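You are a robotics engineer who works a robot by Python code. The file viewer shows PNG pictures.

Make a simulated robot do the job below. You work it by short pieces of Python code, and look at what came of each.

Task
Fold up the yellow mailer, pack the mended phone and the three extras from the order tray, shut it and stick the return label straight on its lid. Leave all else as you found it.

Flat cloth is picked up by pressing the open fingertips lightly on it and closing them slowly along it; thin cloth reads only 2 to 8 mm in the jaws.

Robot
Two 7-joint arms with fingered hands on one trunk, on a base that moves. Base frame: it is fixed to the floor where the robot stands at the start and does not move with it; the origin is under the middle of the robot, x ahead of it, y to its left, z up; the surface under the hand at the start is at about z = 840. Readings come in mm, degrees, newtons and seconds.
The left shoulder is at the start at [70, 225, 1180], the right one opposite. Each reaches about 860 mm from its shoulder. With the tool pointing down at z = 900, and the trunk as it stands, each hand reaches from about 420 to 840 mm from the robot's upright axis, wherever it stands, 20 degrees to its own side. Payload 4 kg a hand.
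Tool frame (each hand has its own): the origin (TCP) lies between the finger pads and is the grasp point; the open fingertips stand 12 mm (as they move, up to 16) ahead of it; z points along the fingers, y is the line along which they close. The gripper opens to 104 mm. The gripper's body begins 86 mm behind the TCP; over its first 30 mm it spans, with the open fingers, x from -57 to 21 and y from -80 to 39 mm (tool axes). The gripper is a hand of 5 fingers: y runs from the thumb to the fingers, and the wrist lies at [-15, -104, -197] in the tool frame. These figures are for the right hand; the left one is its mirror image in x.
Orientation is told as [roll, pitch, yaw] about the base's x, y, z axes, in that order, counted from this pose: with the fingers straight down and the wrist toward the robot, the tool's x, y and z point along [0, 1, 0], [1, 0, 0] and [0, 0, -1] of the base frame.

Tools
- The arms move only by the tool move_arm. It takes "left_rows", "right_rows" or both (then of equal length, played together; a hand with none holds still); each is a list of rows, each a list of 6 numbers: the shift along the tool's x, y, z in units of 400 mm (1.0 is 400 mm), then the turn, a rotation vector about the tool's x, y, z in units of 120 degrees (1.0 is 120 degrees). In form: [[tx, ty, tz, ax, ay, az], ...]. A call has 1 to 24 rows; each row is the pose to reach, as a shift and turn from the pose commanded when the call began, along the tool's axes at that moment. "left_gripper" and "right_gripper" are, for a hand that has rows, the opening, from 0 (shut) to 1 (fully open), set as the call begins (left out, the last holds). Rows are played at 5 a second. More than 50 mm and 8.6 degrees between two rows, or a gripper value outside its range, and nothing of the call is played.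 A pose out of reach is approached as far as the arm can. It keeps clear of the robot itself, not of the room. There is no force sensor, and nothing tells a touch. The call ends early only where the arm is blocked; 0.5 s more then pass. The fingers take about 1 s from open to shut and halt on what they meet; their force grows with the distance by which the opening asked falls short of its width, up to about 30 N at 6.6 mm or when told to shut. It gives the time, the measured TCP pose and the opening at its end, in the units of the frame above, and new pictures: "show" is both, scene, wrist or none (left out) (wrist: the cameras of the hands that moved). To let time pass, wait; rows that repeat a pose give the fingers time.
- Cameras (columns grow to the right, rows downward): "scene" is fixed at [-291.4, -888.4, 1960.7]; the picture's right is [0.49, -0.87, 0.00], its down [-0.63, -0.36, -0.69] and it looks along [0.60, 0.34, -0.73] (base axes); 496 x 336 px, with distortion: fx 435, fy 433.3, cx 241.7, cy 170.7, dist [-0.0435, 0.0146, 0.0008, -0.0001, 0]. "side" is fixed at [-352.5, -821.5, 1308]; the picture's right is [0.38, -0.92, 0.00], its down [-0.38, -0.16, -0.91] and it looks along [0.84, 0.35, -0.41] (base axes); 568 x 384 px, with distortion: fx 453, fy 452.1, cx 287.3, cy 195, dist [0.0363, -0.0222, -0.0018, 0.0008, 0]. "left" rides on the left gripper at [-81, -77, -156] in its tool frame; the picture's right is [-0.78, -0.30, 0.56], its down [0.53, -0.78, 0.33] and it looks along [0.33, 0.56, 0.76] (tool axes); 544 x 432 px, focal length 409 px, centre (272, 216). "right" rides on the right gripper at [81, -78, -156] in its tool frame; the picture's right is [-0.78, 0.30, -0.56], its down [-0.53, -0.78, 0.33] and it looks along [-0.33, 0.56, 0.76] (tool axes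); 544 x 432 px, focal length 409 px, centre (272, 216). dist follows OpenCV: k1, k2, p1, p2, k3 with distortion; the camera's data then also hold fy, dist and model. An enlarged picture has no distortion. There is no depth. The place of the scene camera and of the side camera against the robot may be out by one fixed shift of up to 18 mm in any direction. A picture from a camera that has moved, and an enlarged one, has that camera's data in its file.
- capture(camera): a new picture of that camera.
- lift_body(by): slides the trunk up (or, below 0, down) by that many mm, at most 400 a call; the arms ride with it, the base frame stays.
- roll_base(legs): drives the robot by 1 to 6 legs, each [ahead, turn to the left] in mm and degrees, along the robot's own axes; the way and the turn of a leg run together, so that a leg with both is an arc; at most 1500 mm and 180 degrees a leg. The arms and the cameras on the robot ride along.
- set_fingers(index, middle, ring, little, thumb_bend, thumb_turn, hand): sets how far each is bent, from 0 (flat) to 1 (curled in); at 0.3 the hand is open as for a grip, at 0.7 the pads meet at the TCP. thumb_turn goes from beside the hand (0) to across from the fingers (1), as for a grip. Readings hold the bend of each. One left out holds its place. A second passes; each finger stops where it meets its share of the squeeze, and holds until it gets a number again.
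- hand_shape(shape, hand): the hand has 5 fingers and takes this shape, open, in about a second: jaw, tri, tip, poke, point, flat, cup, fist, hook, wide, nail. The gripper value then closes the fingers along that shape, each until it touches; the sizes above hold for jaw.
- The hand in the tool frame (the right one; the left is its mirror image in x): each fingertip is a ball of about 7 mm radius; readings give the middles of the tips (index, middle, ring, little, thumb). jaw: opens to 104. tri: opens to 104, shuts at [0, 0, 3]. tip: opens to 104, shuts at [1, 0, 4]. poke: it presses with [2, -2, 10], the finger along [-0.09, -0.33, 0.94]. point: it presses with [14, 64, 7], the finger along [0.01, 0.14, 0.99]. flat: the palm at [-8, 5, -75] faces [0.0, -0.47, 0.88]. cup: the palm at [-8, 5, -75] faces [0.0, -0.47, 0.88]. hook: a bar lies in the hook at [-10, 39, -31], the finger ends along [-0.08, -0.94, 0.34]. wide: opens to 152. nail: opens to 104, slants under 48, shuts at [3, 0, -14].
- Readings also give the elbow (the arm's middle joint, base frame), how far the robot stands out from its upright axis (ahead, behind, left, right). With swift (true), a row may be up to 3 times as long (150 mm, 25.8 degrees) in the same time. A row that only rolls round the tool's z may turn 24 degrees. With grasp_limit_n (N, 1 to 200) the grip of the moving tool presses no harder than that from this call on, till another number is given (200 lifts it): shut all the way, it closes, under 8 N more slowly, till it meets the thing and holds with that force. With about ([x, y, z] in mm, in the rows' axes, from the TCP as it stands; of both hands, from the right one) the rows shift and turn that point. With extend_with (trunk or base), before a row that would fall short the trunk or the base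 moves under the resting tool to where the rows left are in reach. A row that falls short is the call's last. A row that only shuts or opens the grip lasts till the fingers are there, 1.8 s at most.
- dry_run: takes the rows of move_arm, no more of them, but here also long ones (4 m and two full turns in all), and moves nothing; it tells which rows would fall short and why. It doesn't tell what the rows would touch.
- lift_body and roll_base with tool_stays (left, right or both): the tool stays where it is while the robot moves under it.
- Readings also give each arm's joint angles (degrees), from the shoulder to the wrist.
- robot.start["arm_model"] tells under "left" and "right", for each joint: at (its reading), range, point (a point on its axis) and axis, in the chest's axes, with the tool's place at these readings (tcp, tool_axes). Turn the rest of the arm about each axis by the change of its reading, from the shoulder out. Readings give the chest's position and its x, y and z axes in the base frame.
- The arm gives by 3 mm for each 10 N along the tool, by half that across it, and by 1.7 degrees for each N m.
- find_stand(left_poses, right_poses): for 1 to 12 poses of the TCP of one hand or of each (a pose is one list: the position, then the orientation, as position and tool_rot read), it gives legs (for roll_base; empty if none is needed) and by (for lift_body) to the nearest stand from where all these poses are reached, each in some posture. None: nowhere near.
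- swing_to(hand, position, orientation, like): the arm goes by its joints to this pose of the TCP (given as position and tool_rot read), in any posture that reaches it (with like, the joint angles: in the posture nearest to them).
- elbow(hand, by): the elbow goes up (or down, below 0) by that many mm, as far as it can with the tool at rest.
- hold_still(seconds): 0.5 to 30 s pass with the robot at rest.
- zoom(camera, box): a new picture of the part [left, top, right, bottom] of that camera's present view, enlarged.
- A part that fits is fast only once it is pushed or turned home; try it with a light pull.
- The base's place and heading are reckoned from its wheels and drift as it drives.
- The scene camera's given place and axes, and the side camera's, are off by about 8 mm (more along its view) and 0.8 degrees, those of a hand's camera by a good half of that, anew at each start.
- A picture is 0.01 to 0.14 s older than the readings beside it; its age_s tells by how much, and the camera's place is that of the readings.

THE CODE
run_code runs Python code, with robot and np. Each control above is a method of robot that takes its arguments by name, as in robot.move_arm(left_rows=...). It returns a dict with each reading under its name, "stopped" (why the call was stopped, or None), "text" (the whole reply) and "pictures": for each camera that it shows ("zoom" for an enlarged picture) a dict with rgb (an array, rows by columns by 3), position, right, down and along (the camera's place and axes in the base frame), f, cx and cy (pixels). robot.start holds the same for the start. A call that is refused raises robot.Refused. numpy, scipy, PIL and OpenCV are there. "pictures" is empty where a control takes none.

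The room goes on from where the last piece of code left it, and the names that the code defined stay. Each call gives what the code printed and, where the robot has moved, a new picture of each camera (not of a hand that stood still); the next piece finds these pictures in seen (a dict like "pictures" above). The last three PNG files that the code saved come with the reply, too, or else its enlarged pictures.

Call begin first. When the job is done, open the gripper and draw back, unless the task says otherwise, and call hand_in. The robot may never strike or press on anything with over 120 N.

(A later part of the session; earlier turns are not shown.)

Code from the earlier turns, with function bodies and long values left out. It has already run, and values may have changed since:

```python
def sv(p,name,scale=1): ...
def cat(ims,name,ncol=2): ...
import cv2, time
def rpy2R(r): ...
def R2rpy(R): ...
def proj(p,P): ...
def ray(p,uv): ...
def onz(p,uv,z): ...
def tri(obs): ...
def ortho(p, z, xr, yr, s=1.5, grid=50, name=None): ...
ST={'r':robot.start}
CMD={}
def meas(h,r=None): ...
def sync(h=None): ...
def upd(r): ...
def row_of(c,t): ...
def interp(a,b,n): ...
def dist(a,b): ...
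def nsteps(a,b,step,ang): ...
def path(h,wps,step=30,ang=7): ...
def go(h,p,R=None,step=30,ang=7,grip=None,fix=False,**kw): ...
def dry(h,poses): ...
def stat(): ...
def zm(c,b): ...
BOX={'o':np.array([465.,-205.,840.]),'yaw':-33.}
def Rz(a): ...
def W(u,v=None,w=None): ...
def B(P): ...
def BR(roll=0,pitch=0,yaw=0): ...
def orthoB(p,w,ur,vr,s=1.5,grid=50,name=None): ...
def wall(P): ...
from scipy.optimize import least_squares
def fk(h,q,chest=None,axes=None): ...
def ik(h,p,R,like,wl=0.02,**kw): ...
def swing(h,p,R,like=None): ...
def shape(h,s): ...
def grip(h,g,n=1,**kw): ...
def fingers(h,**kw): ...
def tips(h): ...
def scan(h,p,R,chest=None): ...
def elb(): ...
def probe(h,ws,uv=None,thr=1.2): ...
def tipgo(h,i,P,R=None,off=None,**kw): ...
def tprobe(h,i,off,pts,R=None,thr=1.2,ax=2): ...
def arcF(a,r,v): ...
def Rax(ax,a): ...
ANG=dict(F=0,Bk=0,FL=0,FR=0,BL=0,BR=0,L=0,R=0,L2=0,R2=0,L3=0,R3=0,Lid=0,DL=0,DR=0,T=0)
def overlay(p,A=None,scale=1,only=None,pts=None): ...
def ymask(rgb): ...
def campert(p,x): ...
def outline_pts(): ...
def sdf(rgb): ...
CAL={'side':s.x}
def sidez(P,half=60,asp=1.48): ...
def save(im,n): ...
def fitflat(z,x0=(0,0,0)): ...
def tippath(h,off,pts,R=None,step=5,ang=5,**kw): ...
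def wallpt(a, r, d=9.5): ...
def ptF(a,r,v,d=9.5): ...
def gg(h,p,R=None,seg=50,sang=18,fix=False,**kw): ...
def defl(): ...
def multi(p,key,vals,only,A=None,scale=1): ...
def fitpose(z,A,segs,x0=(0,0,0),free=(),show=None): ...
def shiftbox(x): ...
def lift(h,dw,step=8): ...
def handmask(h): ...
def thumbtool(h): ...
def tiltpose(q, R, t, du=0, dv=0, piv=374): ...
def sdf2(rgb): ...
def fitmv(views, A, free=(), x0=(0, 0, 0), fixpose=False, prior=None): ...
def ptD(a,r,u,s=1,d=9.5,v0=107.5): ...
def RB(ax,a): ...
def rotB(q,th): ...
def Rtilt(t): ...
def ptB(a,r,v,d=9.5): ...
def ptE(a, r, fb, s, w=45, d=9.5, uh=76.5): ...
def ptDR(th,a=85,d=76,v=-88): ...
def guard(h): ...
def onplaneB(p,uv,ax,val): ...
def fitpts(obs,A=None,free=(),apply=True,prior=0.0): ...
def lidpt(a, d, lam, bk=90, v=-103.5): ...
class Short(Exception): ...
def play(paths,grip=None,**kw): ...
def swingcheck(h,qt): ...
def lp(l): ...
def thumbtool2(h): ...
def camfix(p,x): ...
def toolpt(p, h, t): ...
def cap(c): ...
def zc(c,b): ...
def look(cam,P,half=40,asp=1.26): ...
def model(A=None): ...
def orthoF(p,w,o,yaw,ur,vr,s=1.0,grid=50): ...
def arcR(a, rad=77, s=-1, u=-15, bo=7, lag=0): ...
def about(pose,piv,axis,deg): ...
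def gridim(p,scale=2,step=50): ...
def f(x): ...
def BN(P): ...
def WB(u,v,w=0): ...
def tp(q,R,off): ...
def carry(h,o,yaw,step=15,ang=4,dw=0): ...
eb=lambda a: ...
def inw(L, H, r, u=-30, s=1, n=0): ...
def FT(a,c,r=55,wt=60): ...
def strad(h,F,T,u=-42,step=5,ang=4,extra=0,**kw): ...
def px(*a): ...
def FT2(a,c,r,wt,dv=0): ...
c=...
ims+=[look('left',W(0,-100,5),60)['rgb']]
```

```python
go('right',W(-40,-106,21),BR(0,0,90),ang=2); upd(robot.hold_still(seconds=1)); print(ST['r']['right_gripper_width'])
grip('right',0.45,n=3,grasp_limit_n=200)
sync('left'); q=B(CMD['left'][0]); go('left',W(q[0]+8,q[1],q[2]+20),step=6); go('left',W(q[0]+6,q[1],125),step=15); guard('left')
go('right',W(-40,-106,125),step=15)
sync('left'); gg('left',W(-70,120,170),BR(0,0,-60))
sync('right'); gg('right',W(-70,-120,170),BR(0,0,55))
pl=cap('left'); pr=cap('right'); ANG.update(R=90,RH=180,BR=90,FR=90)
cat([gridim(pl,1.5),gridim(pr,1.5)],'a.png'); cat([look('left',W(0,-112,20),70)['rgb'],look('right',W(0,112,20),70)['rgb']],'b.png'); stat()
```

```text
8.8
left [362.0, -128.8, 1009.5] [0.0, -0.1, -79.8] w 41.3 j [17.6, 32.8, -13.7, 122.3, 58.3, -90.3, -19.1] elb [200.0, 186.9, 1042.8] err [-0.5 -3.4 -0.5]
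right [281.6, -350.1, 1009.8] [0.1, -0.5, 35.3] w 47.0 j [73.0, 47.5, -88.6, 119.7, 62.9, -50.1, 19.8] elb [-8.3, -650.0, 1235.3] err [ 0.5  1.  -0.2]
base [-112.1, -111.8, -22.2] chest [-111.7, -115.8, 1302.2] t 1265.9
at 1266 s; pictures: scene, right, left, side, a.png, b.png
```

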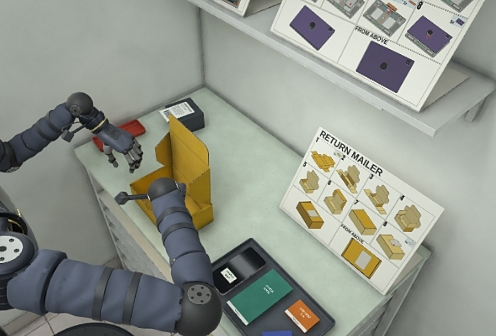

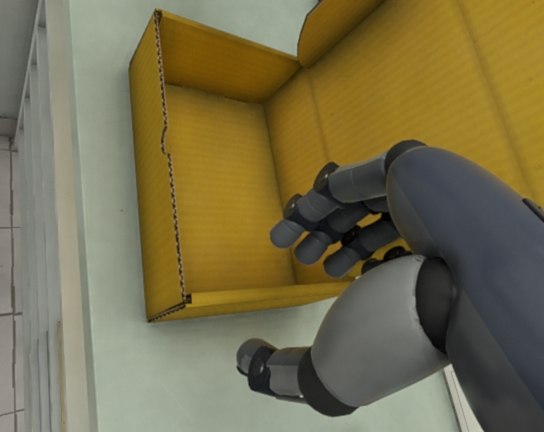

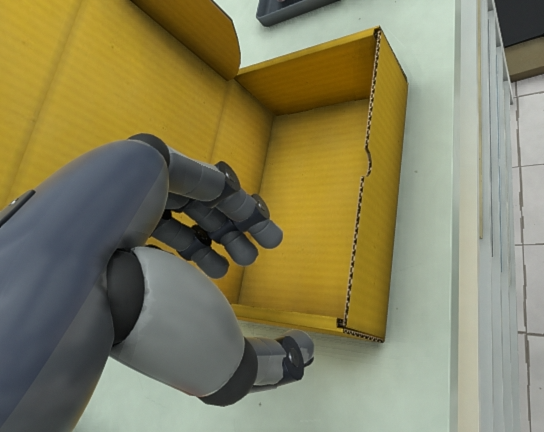

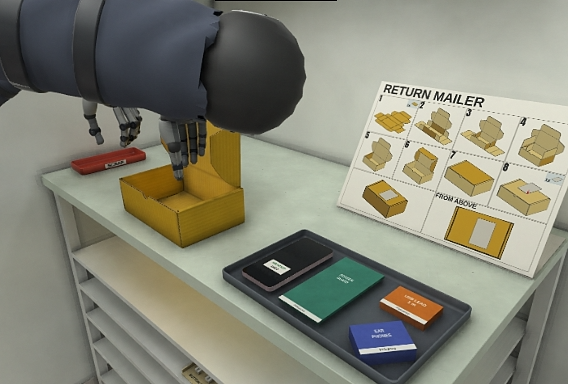

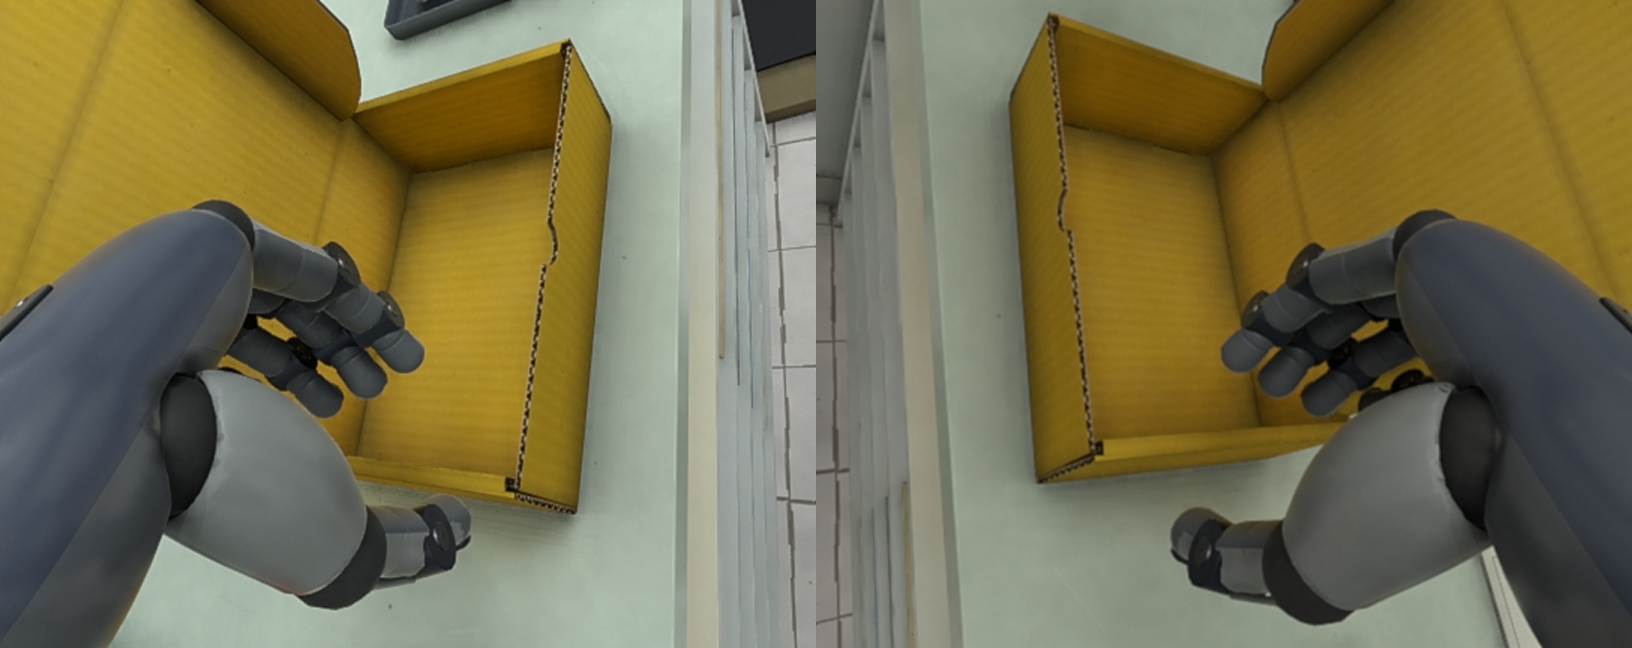

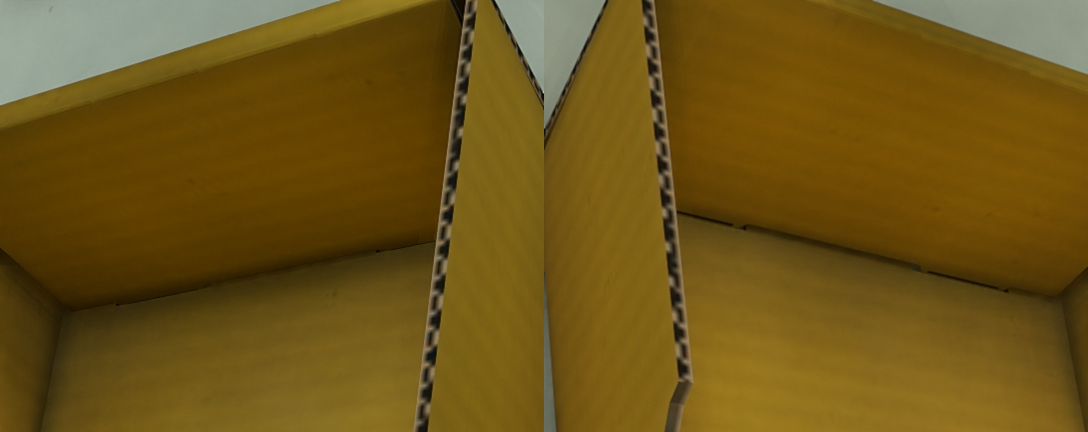

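```python
s=1.5
fitpts([(pl,('F',1),px(569,42)),(pl,('F',5),px(517,492)),(pl,(-78,120,1),px(575,513)),(pl,(-78,-120,1),px(611,122)),(pl,(75,-111,3.4),px(411,173)),(pl,('F',4),px(544,266)),
(pr,('F',5),px(1051-816,15)),(pr,('F',1),px(1093-816,453)),(pr,(-78,-120,1),px(1038-816,483)),(pr,(-78,120,1),px(1009-816,104)),(pr,(75,111,3.4),px(1212-816,156)),(pr,('F',2),px(1069-816,232))],free=('F',))
print(BOX,BN(BOX['o']))
ims=[]
for cam,sg in (('left',-1),('right',1)):
    for uu in (40,-30):
        z=look(cam,W(uu,sg*111,4),24); im=np.clip(z['rgb'].astype(float)*1.8,0,255).astype(np.uint8); z['rgb']=im
        ims.append(overlay(z,only=['slotL1','slotL-1','slotR1','slotR-1']) if uu==40 and False else im)
cat(ims,'a.png'); cat([overlay(pl,scale=1.5),overlay(pr,scale=1.5)],'b.png')
```

```text
fit [ 8.5  4.4 -2.8 86. ] res [[0.4, 1.1], [-0.7, -0.1], [0.0, 1.5], [0.3, 1.9], [0.1, 2.8], [-0.5, -0.3], [-1.7, 0.8], [-0.2, 1.4], [-0.2, 2.7], [0.1, -0.9], [0.0, 3.1], [0.4, 0.4]]
{'o': array([ 397.1, -260.8,  840. ]), 'yaw': np.float64(-22.668100784539327)} [ -12.1 -102.     0. ]
at 1266 s; pictures: a.png, b.png
```

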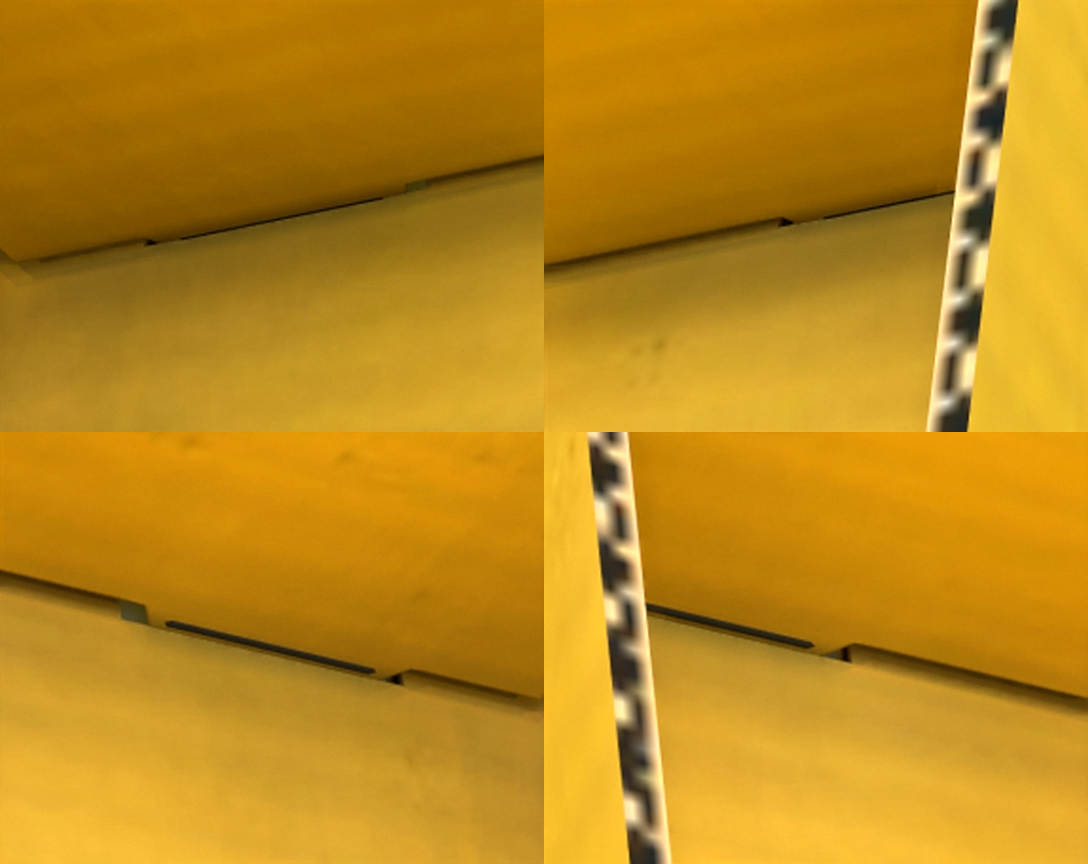

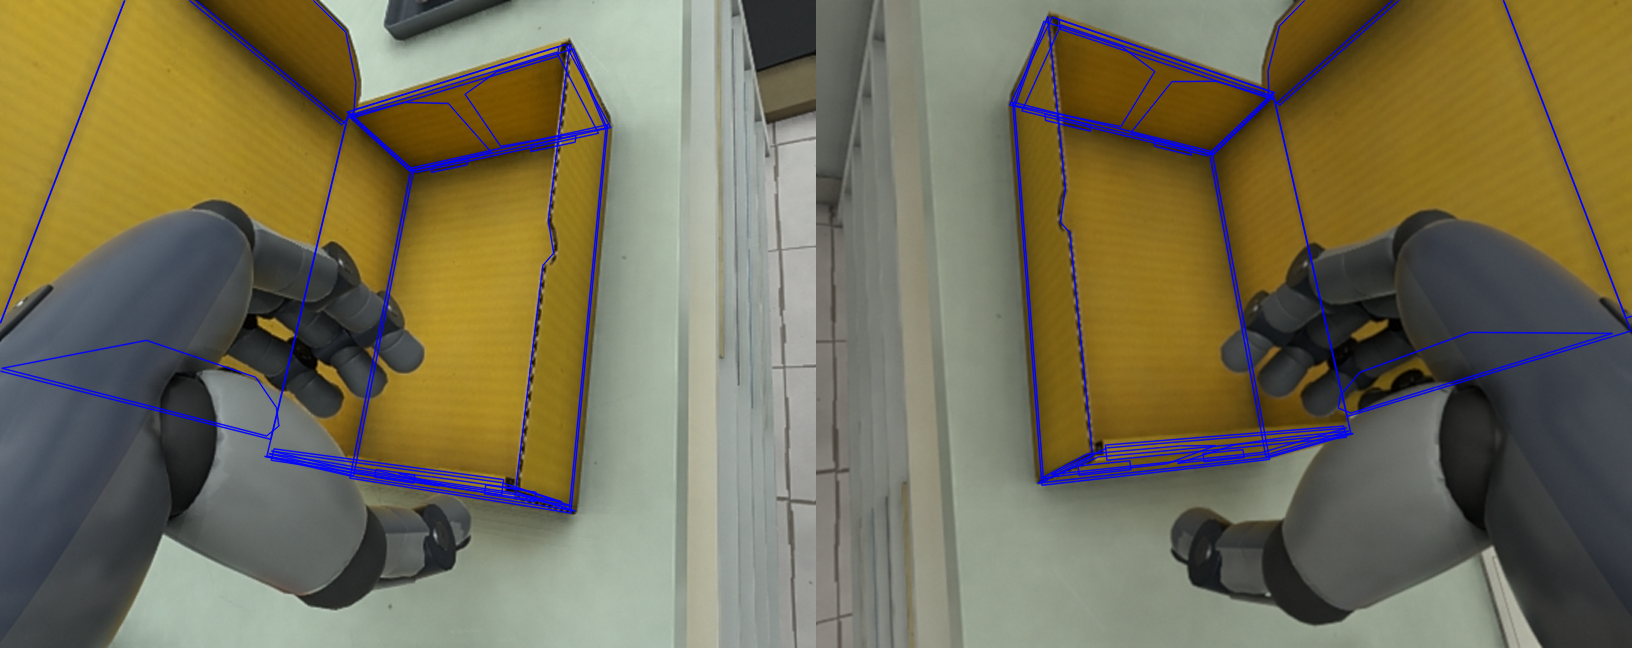

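```python
def BNR(roll=0,pitch=0,yaw=0): return Rz(-21)@rpy2R([roll,pitch,yaw])
sync('right'); grip('right',1,n=1)
gg('right',WB(-90,-400,170),BNR(0,0,65))
gg('right',WB(-40,-560,150),BNR(0,-10,75),fix=True); upd(robot.hold_still(seconds=0.5))
T1=cap('right'); stat()
gg('right',WB(-50,-640,150),BNR(0,-5,15),fix=True); upd(robot.hold_still(seconds=0.5))
T2=cap('right'); stat()
cat([gridim(T1,1.5),gridim(T2,1.5)],'a.png')
```

```text
left [360.6, -126.6, 1009.3] [0.1, -0.1, -79.8] w 41.3 j [18.0, 32.8, -13.7, 122.5, 58.5, -90.7, -18.8] elb [200.7, 187.9, 1039.2] err [-1.9 -1.2 -0.7]
right [206.1, -679.2, 989.0] [0.2, -9.6, 54.1] w 97.2 j [66.4, 70.1, -81.4, 72.5, 135.4, -68.2, -90.6] elb [-135.1, -680.1, 1251.2] err [-0.9 -0.7 -1. ]
base [-112.1, -111.8, -22.2] chest [-110.8, -115.3, 1299.8] t 1280.2
left [360.6, -126.6, 1009.2] [0.1, -0.1, -79.8] w 41.3 j [18.0, 32.8, -13.7, 122.5, 58.5, -90.7, -18.8] elb [200.7, 187.9, 1039.2] err [-1.9 -1.2 -0.8]
right [170.4, -749.7, 988.7] [0.1, -5.0, -6.1] w 97.2 j [63.4, 88.0, -84.3, 96.5, 96.8, -27.9, -14.3] elb [-228.3, -666.0, 1285.4] err [ 1.4 -0.1 -1.3]
base [-112.1, -111.8, -22.2] chest [-110.8, -115.3, 1299.8] t 1286.5
at 1287 s; pictures: scene, right, side, a.png
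```

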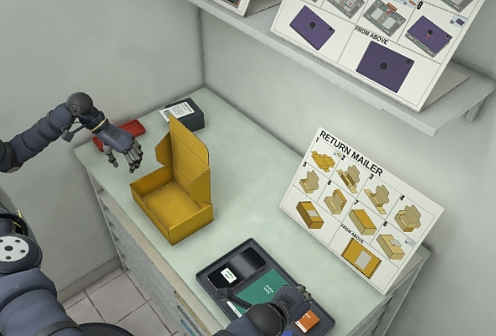

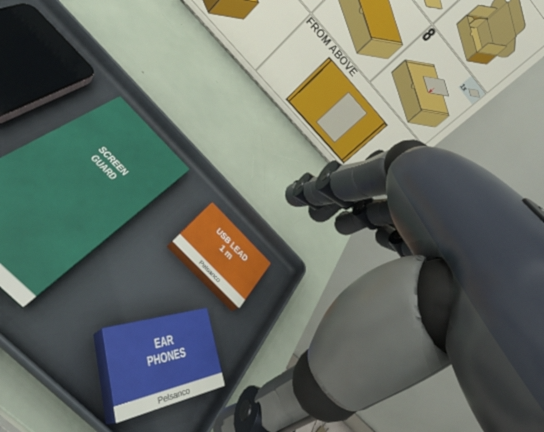

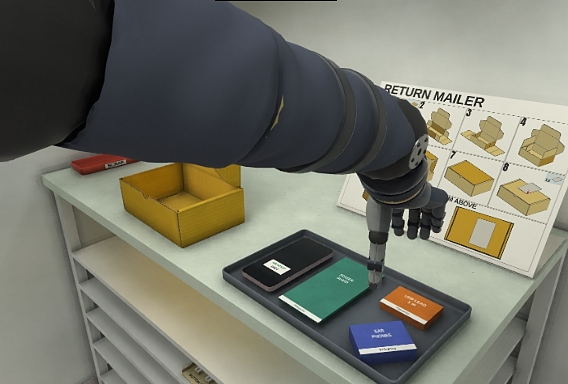

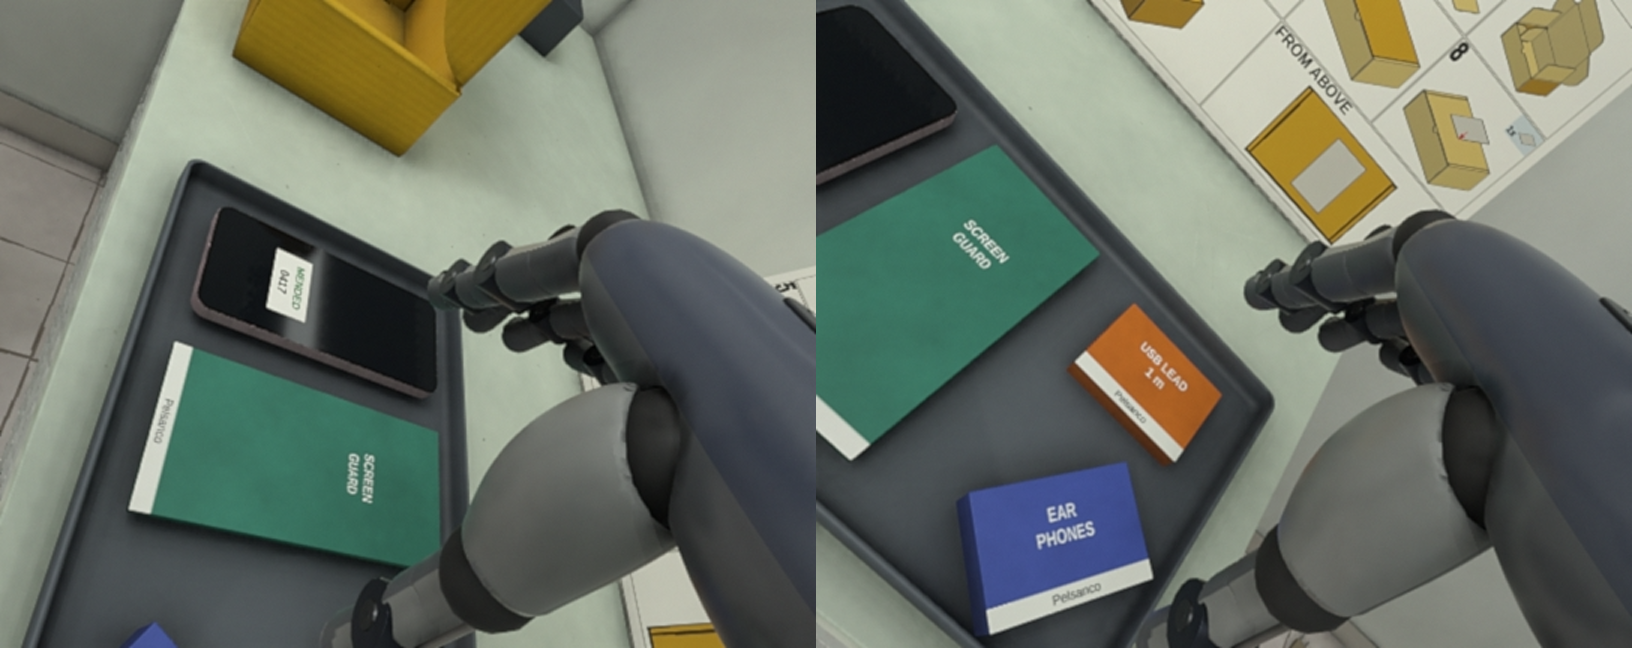

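```python
S1=zm('side',[230,222,400,337]); S2=zm('side',[330,275,470,370]); S3=zm('side',[105,150,260,255])
cat([gridim(S1,2)],'a.png',1); cat([gridim(S2,2)],'b.png',1); cat([gridim(S3,2)],'c.png',1)
```

```text
at 1289 s; pictures: a.png, b.png, c.png
```

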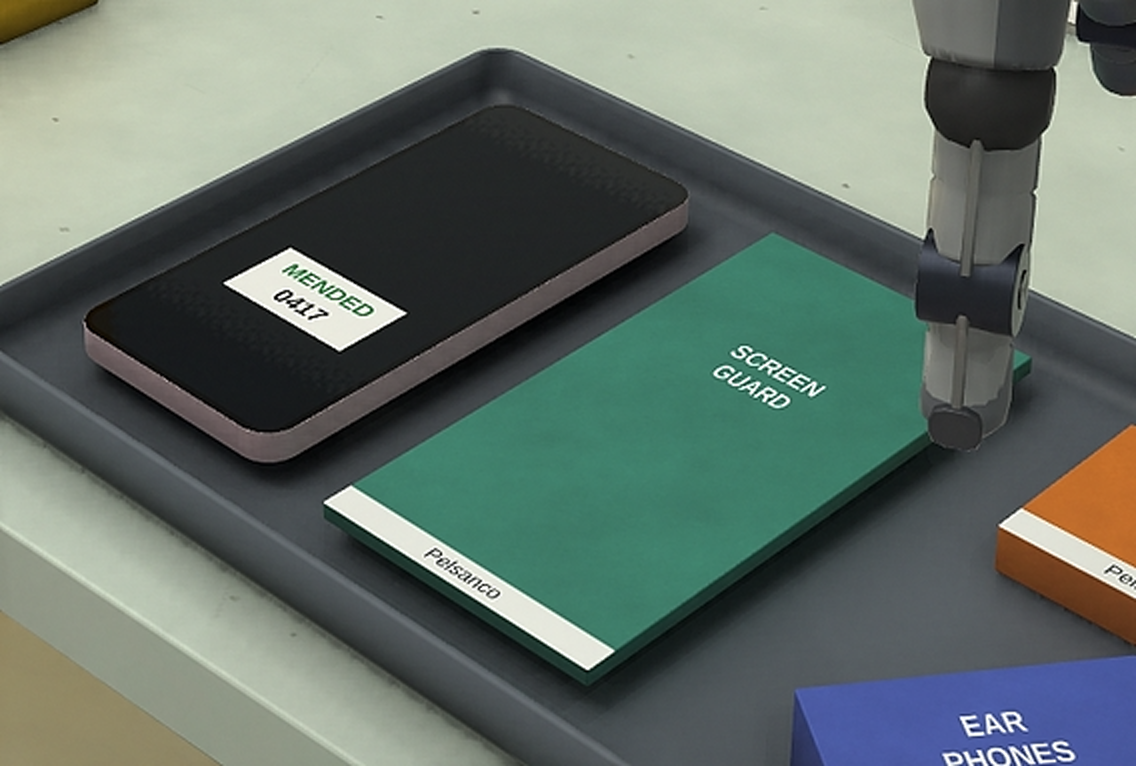

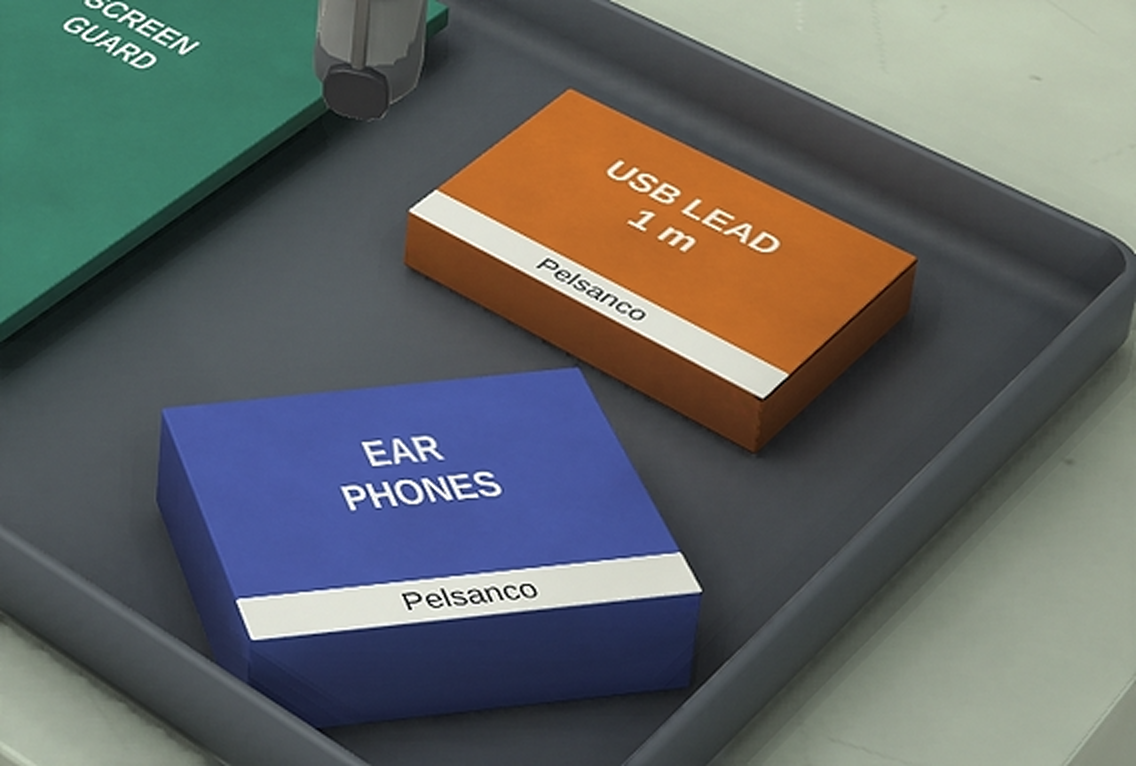

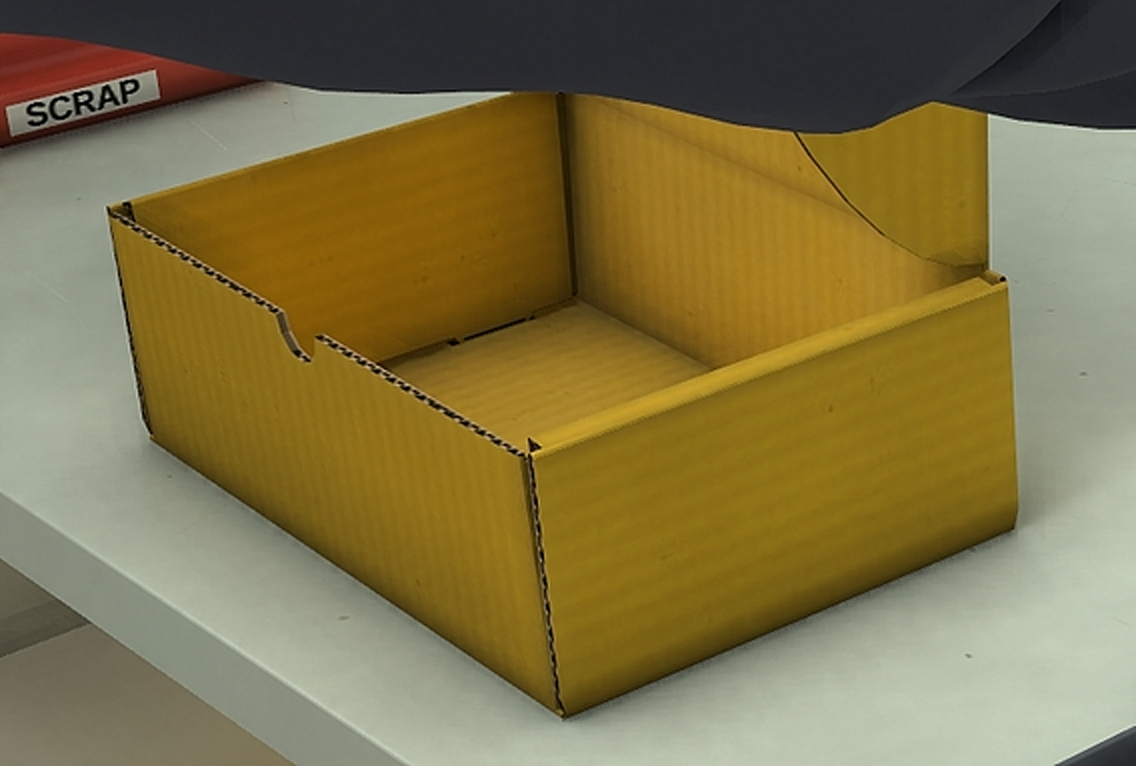

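```python
def boxpts(b,z):  # cu,cv,yaw,Lu,Lv -> FL,FR,BR,BL in base frame
    return [WB(*(np.array([b[0],b[1],0])+Rz(b[2])@np.array([su*b[3]/2,sv*b[4]/2,z]))) for su,sv in ((-1,1),(-1,-1),(1,-1),(1,1))]
thumb=tips('right')[4]
O={'g':[(T1,1.5,0,(175,341)),(T1,1.5,1,(129,510)),(T1,1.5,3,(438,432)),(T2,1.5,3,(180,145)),(T2,1.5,2,(283,254)),(T2,1.5,1,(35,460)),(S1,2,0,(324,501)),(S1,2,1,(589,670)),(S1,2,3,(773,233)),(S1,2,2,(1031,359)),(S1,2,5,(589,686)),(S1,2,4,(325,518))],
's':[(T1,1.5,0,(277,247)),(T1,1.5,3,(312,264)),(T1,1.5,2,(304,322)),(T1,1.5,1,(266,309)),(S1,2,0,(223,283)),(S1,2,3,(290,248)),(S1,2,2,(406,313)),(S1,2,1,(340,351))],
'u':[(T2,1.5,3,(318,304)),(T2,1.5,2,(405,395)),(T2,1.5,1,(358,463)),(T2,1.5,0,(259,360)),(S2,2,3,(569,89)),(S2,2,2,(916,260)),(S2,2,1,(764,399)),(S2,2,0,(408,210)),(S2,2,5,(758,453)),(S2,2,4,(405,265))],
'e':[(T2,1.5,3,(155,492)),(T2,1.5,2,(311,463)),(T2,1.5,1,(336,578)),(T2,1.5,0,(171,634)),(S2,2,3,(162,408)),(S2,2,2,(578,368)),(S2,2,1,(702,590)),(S2,2,0,(253,640)),(S2,2,5,(693,687)),(S2,2,7,(157,500))]}
M=model()
K=[(S3,W(-78,-120.5,0.5),(563,717)),(S3,W(78,-120.5,0.5),(1016,527)),(S3,W(-78,120,0.5),(151,437)),(S3,W(M['F'][1]),(526,456)),(S3,W(M['F'][5]),(110,210)),(S3,W(M['F'][2]),(319,338)),(S1,thumb,(966,415))]
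x0=np.r_[CAL['side'],3, -5,-518,0,175,85,8, -35,-412,0,25,45,12, 55,-635,0,50,75,18, -35,-645,45,60,70,28]
def unpack(x): return {k:x[7+6*i:13+6*i] for i,k in enumerate('gsue')}
def f(x):
    out=[]; I=unpack(x)
    def res(p,P,uv,s):
        q=campert(p,x[:6]) if any(p is z for z in (S1,S2,S3)) else p
        return (proj(q,P)-np.array(uv)/s)*((P-q['position'])@q['along'])/q['f']
    for k,obs in O.items():
        P=boxpts(I[k],I[k][5])+boxpts(I[k],x[6])
        out+=[res(p,P[i],uv,s) for p,s,i,uv in obs]
    out+=[res(p,P,uv,2) for p,P,uv in K]
    return np.concatenate(out+[x[:3]/20,x[3:6]/1.5])
r=least_squares(f,x0,loss='soft_l1',f_scale=1.5); print(r.x[:7].round(2),{k:v.round(1).tolist() for k,v in unpack(r.x).items()}); print(np.abs(r.fun).max(),np.sqrt((r.fun**2).mean()))
IT=unpack(r.x); SIDEnew=r.x[:6].copy(); FLOOR=r.x[6]
BENF=([445,-170,840],-21)
cat([orthoF(T1,IT['s'][5],*BENF,(-130,130),(-720,-320),2.0,25),orthoF(campert(S1,SIDEnew),IT['s'][5],*BENF,(-130,130),(-720,-320),2.0,25)],'a.png',2)
```

```text
[ 21.6  -2.7 -11.6   0.4   0.2   0.7   9.9] {'g': [-7.2, -519.1, -1.6, 165.3, 83.5, 18.1], 's': [-35.1, -417.3, -1.2, 23.7, 44.3, 22.7], 'u': [35.6, -633.9, -1.3, 54.7, 74.8, 20.9], 'e': [-62.7, -645.9, 51.7, 54.6, 74.8, 29.0]}
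3.5894208099278724 0.8211846175202773
at 1289 s; pictures: a.png
```

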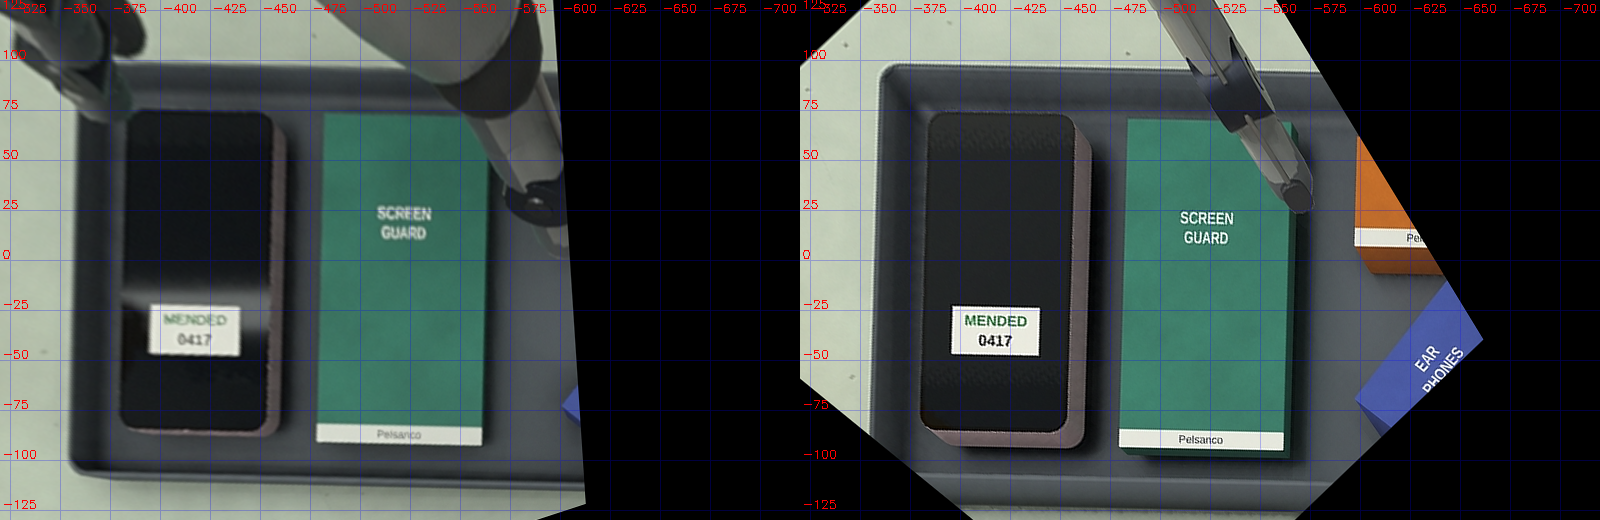

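```python
CAL['side']=SIDEnew; SIDE=cap('side')
IT['p']=np.array([-6,-417.7,-1.5,160,74,22.7])
def itemov(p,keys,scale=1.5,im=None):
    im=gridim(p,scale) if im is None else im
    for k in keys:
        uv=proj(p,np.array(boxpts(IT[k],IT[k][5])))*scale-0.5; cv2.polylines(im,[np.round(uv*16).astype(np.int32)],True,(255,255,0),1,cv2.LINE_AA,4)
    return im
sync('right'); shape('right','tri'); grip('right',0.79,n=3); print(ST['r']['right_fingertips'],ST['r']['right_gripper_width'])
gg('right',WB(-30,-500,130),BNR(0,0,60))
gg('right',WB(-8,-418,55),BNR(0,0,88.5),fix=True); upd(robot.hold_still(seconds=0.5))
print(BN(tips('right')).round(1)); stat()
cat([itemov(cap('right'),'pg'),itemov(sidez(WB(-8,-418,30),60),'pg',1.4)],'a.png')
```

```text
[[7.8, 48.5, 3.9], [-8.5, 47.6, 3.7], [-24.4, -7.0, -56.1], [-37.3, -7.6, -62.2], [0.4, -49.3, 2.4]] 82.7
[[ -16.1 -369.    50.2]
 [   0.2 -370.4   50.5]
 [  14.6 -425.1  110.5]
 [  27.4 -426.   116.6]
 [ -11.4 -467.    52.3]]
left [360.2, -128.5, 1008.8] [0.0, -0.1, -79.8] w 41.3 j [17.4, 32.7, -13.7, 122.2, 58.1, -90.2, -19.3] elb [198.0, 190.4, 1041.0] err [-2.3 -3.1 -1.2]
right [286.3, -556.5, 894.4] [0.0, 0.3, 67.4] w 83.0 j [62.7, 49.1, -83.8, 71.9, 116.1, -60.2, -82.3] elb [-29.1, -647.5, 1200.4] err [-1.4  0.9 -0.6]
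base [-112.1, -111.8, -22.2] chest [-111.0, -115.9, 1303.5] t 1300.5
at 1301 s; pictures: scene, right, side, a.png
```

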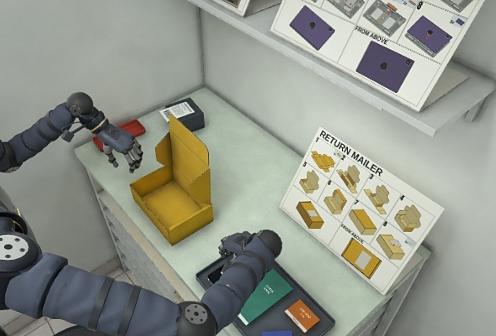

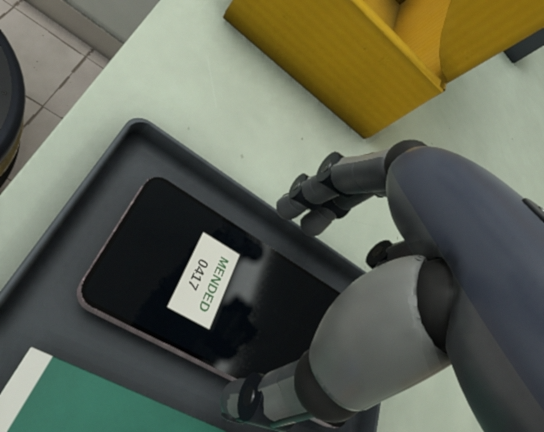

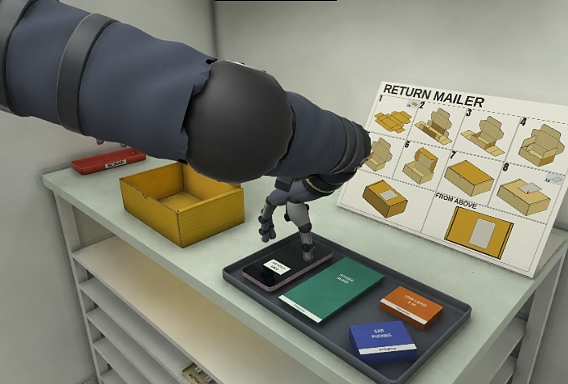

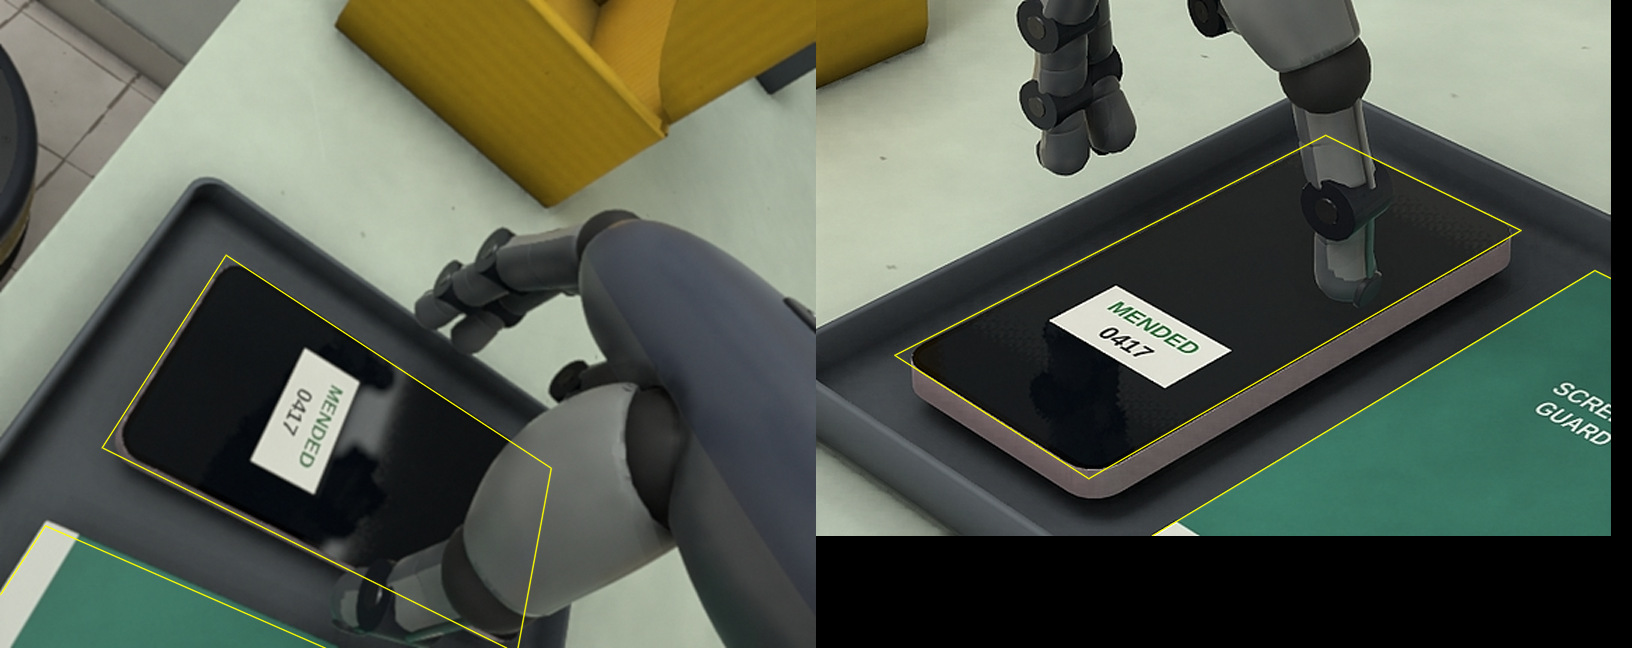

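```python
grip('right',0.75,n=2); print(ST['r']['right_gripper_width'])
go('right',WB(-6,-417.5,36),step=6,fix=True); print(BN(tips('right'))[[0,1,4]].round(1).tolist())
go('right',WB(-6,-417.5,22),step=3); print(BN(tips('right'))[[0,1,4]].round(1).tolist(),defl()[1])
i0=itemov(sidez(WB(-8,-418,20),50),'p',1.4)
grip('right',0,n=3,grasp_limit_n=15); print(ST['r']['right_gripper_width'],BN(tips('right'))[[0,1,4]].round(1).tolist())
lift('right',20,4); print(ST['r']['right_gripper_width'])
cat([i0,gridim(sidez(WB(-8,-418,20),50),1.4),gridim(cap('right'),1.2)],'a.png')
```

```text
75.8
[[-13.3, -372.3, 30.8], [4.1, -372.1, 31.1], [-6.6, -465.1, 31.7]]
[[-15.3, -371.7, 15.7], [2.1, -371.5, 16.0], [-8.6, -464.4, 16.6]] [-1.8 -0.1 -2. ]
70.6 [[-15.0, -375.2, 16.4], [0.9, -375.3, 16.3], [-8.9, -461.5, 17.0]]
70.6
at 1307 s; pictures: scene, right, side, a.png
```

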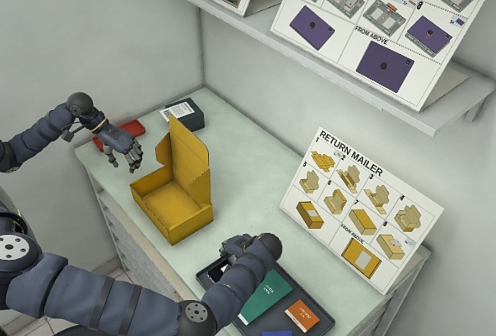

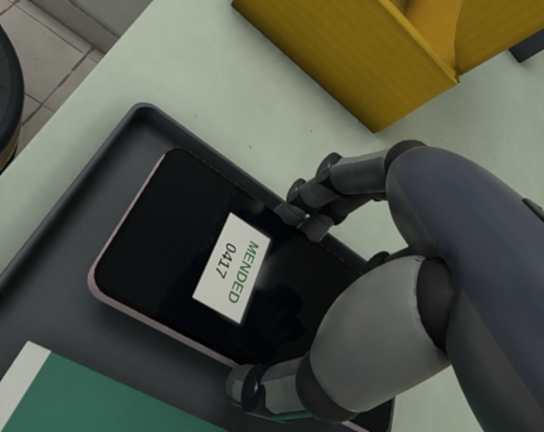

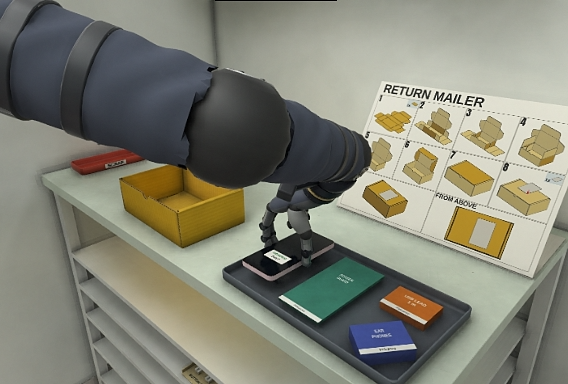

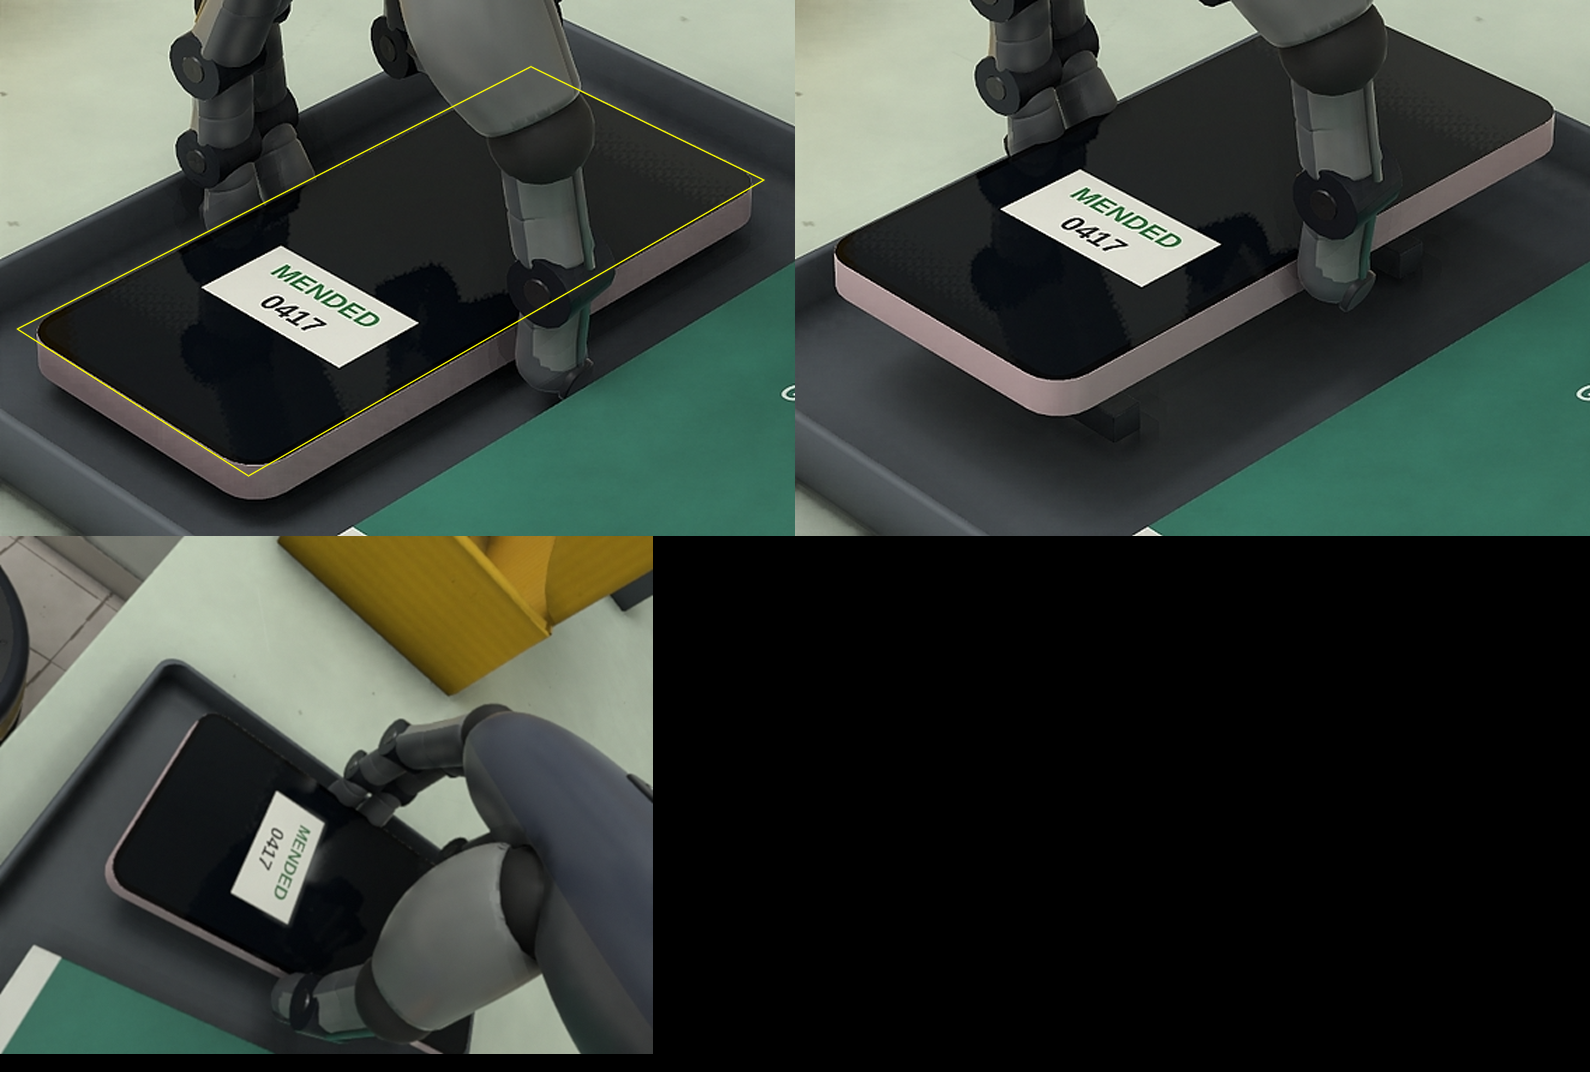

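```python
sync('left'); gg('left',W(-60,230,140),BR(0,0,-35)); print(elb())
sync('right'); gg('right',WB(-20,-415,125),CMD['right'][1],step=20)
gg('right',W(-70,-200,130),BR(0,0,25),step=20,ang=6)
gg('right',W(-65,-8,125),BR(0,0,0),step=20,ang=6)
gg('right',W(0,-8,110),BR(0,0,0),step=15,fix=True)
print(ST['r']['right_gripper_width']); stat()
cat([overlay(cap('right'),scale=1.4),overlay(cap('left'),scale=1.4),gridim(look('scene',W(0,0,60),55,1.476),1.5),gridim(sidez(W(0,0,70),70),1.3)],'a.png')
```

```text
elbow fix 108.0 1047.7 -> 165.0 1014.4
165
68.5
left [429.8, -23.1, 983.3] [0.0, 0.0, -58.0] w 41.1 j [7.6, 26.6, 9.6, 116.8, 48.8, -92.6, -24.7] elb [148.9, 184.1, 1013.1] err [-0.6  2.4  3.3]
right [394.0, -269.1, 950.4] [0.0, -0.3, -22.6] w 68.5 j [61.7, 11.0, -84.8, 94.8, 25.3, -86.7, 82.9] elb [120.6, -499.4, 1148.8] err [-0.  -0.9  0.4]
base [-112.1, -111.8, -22.2] chest [-110.6, -116.2, 1301.7] t 1324.4
at 1324 s; pictures: scene, right, left, side, a.png
```

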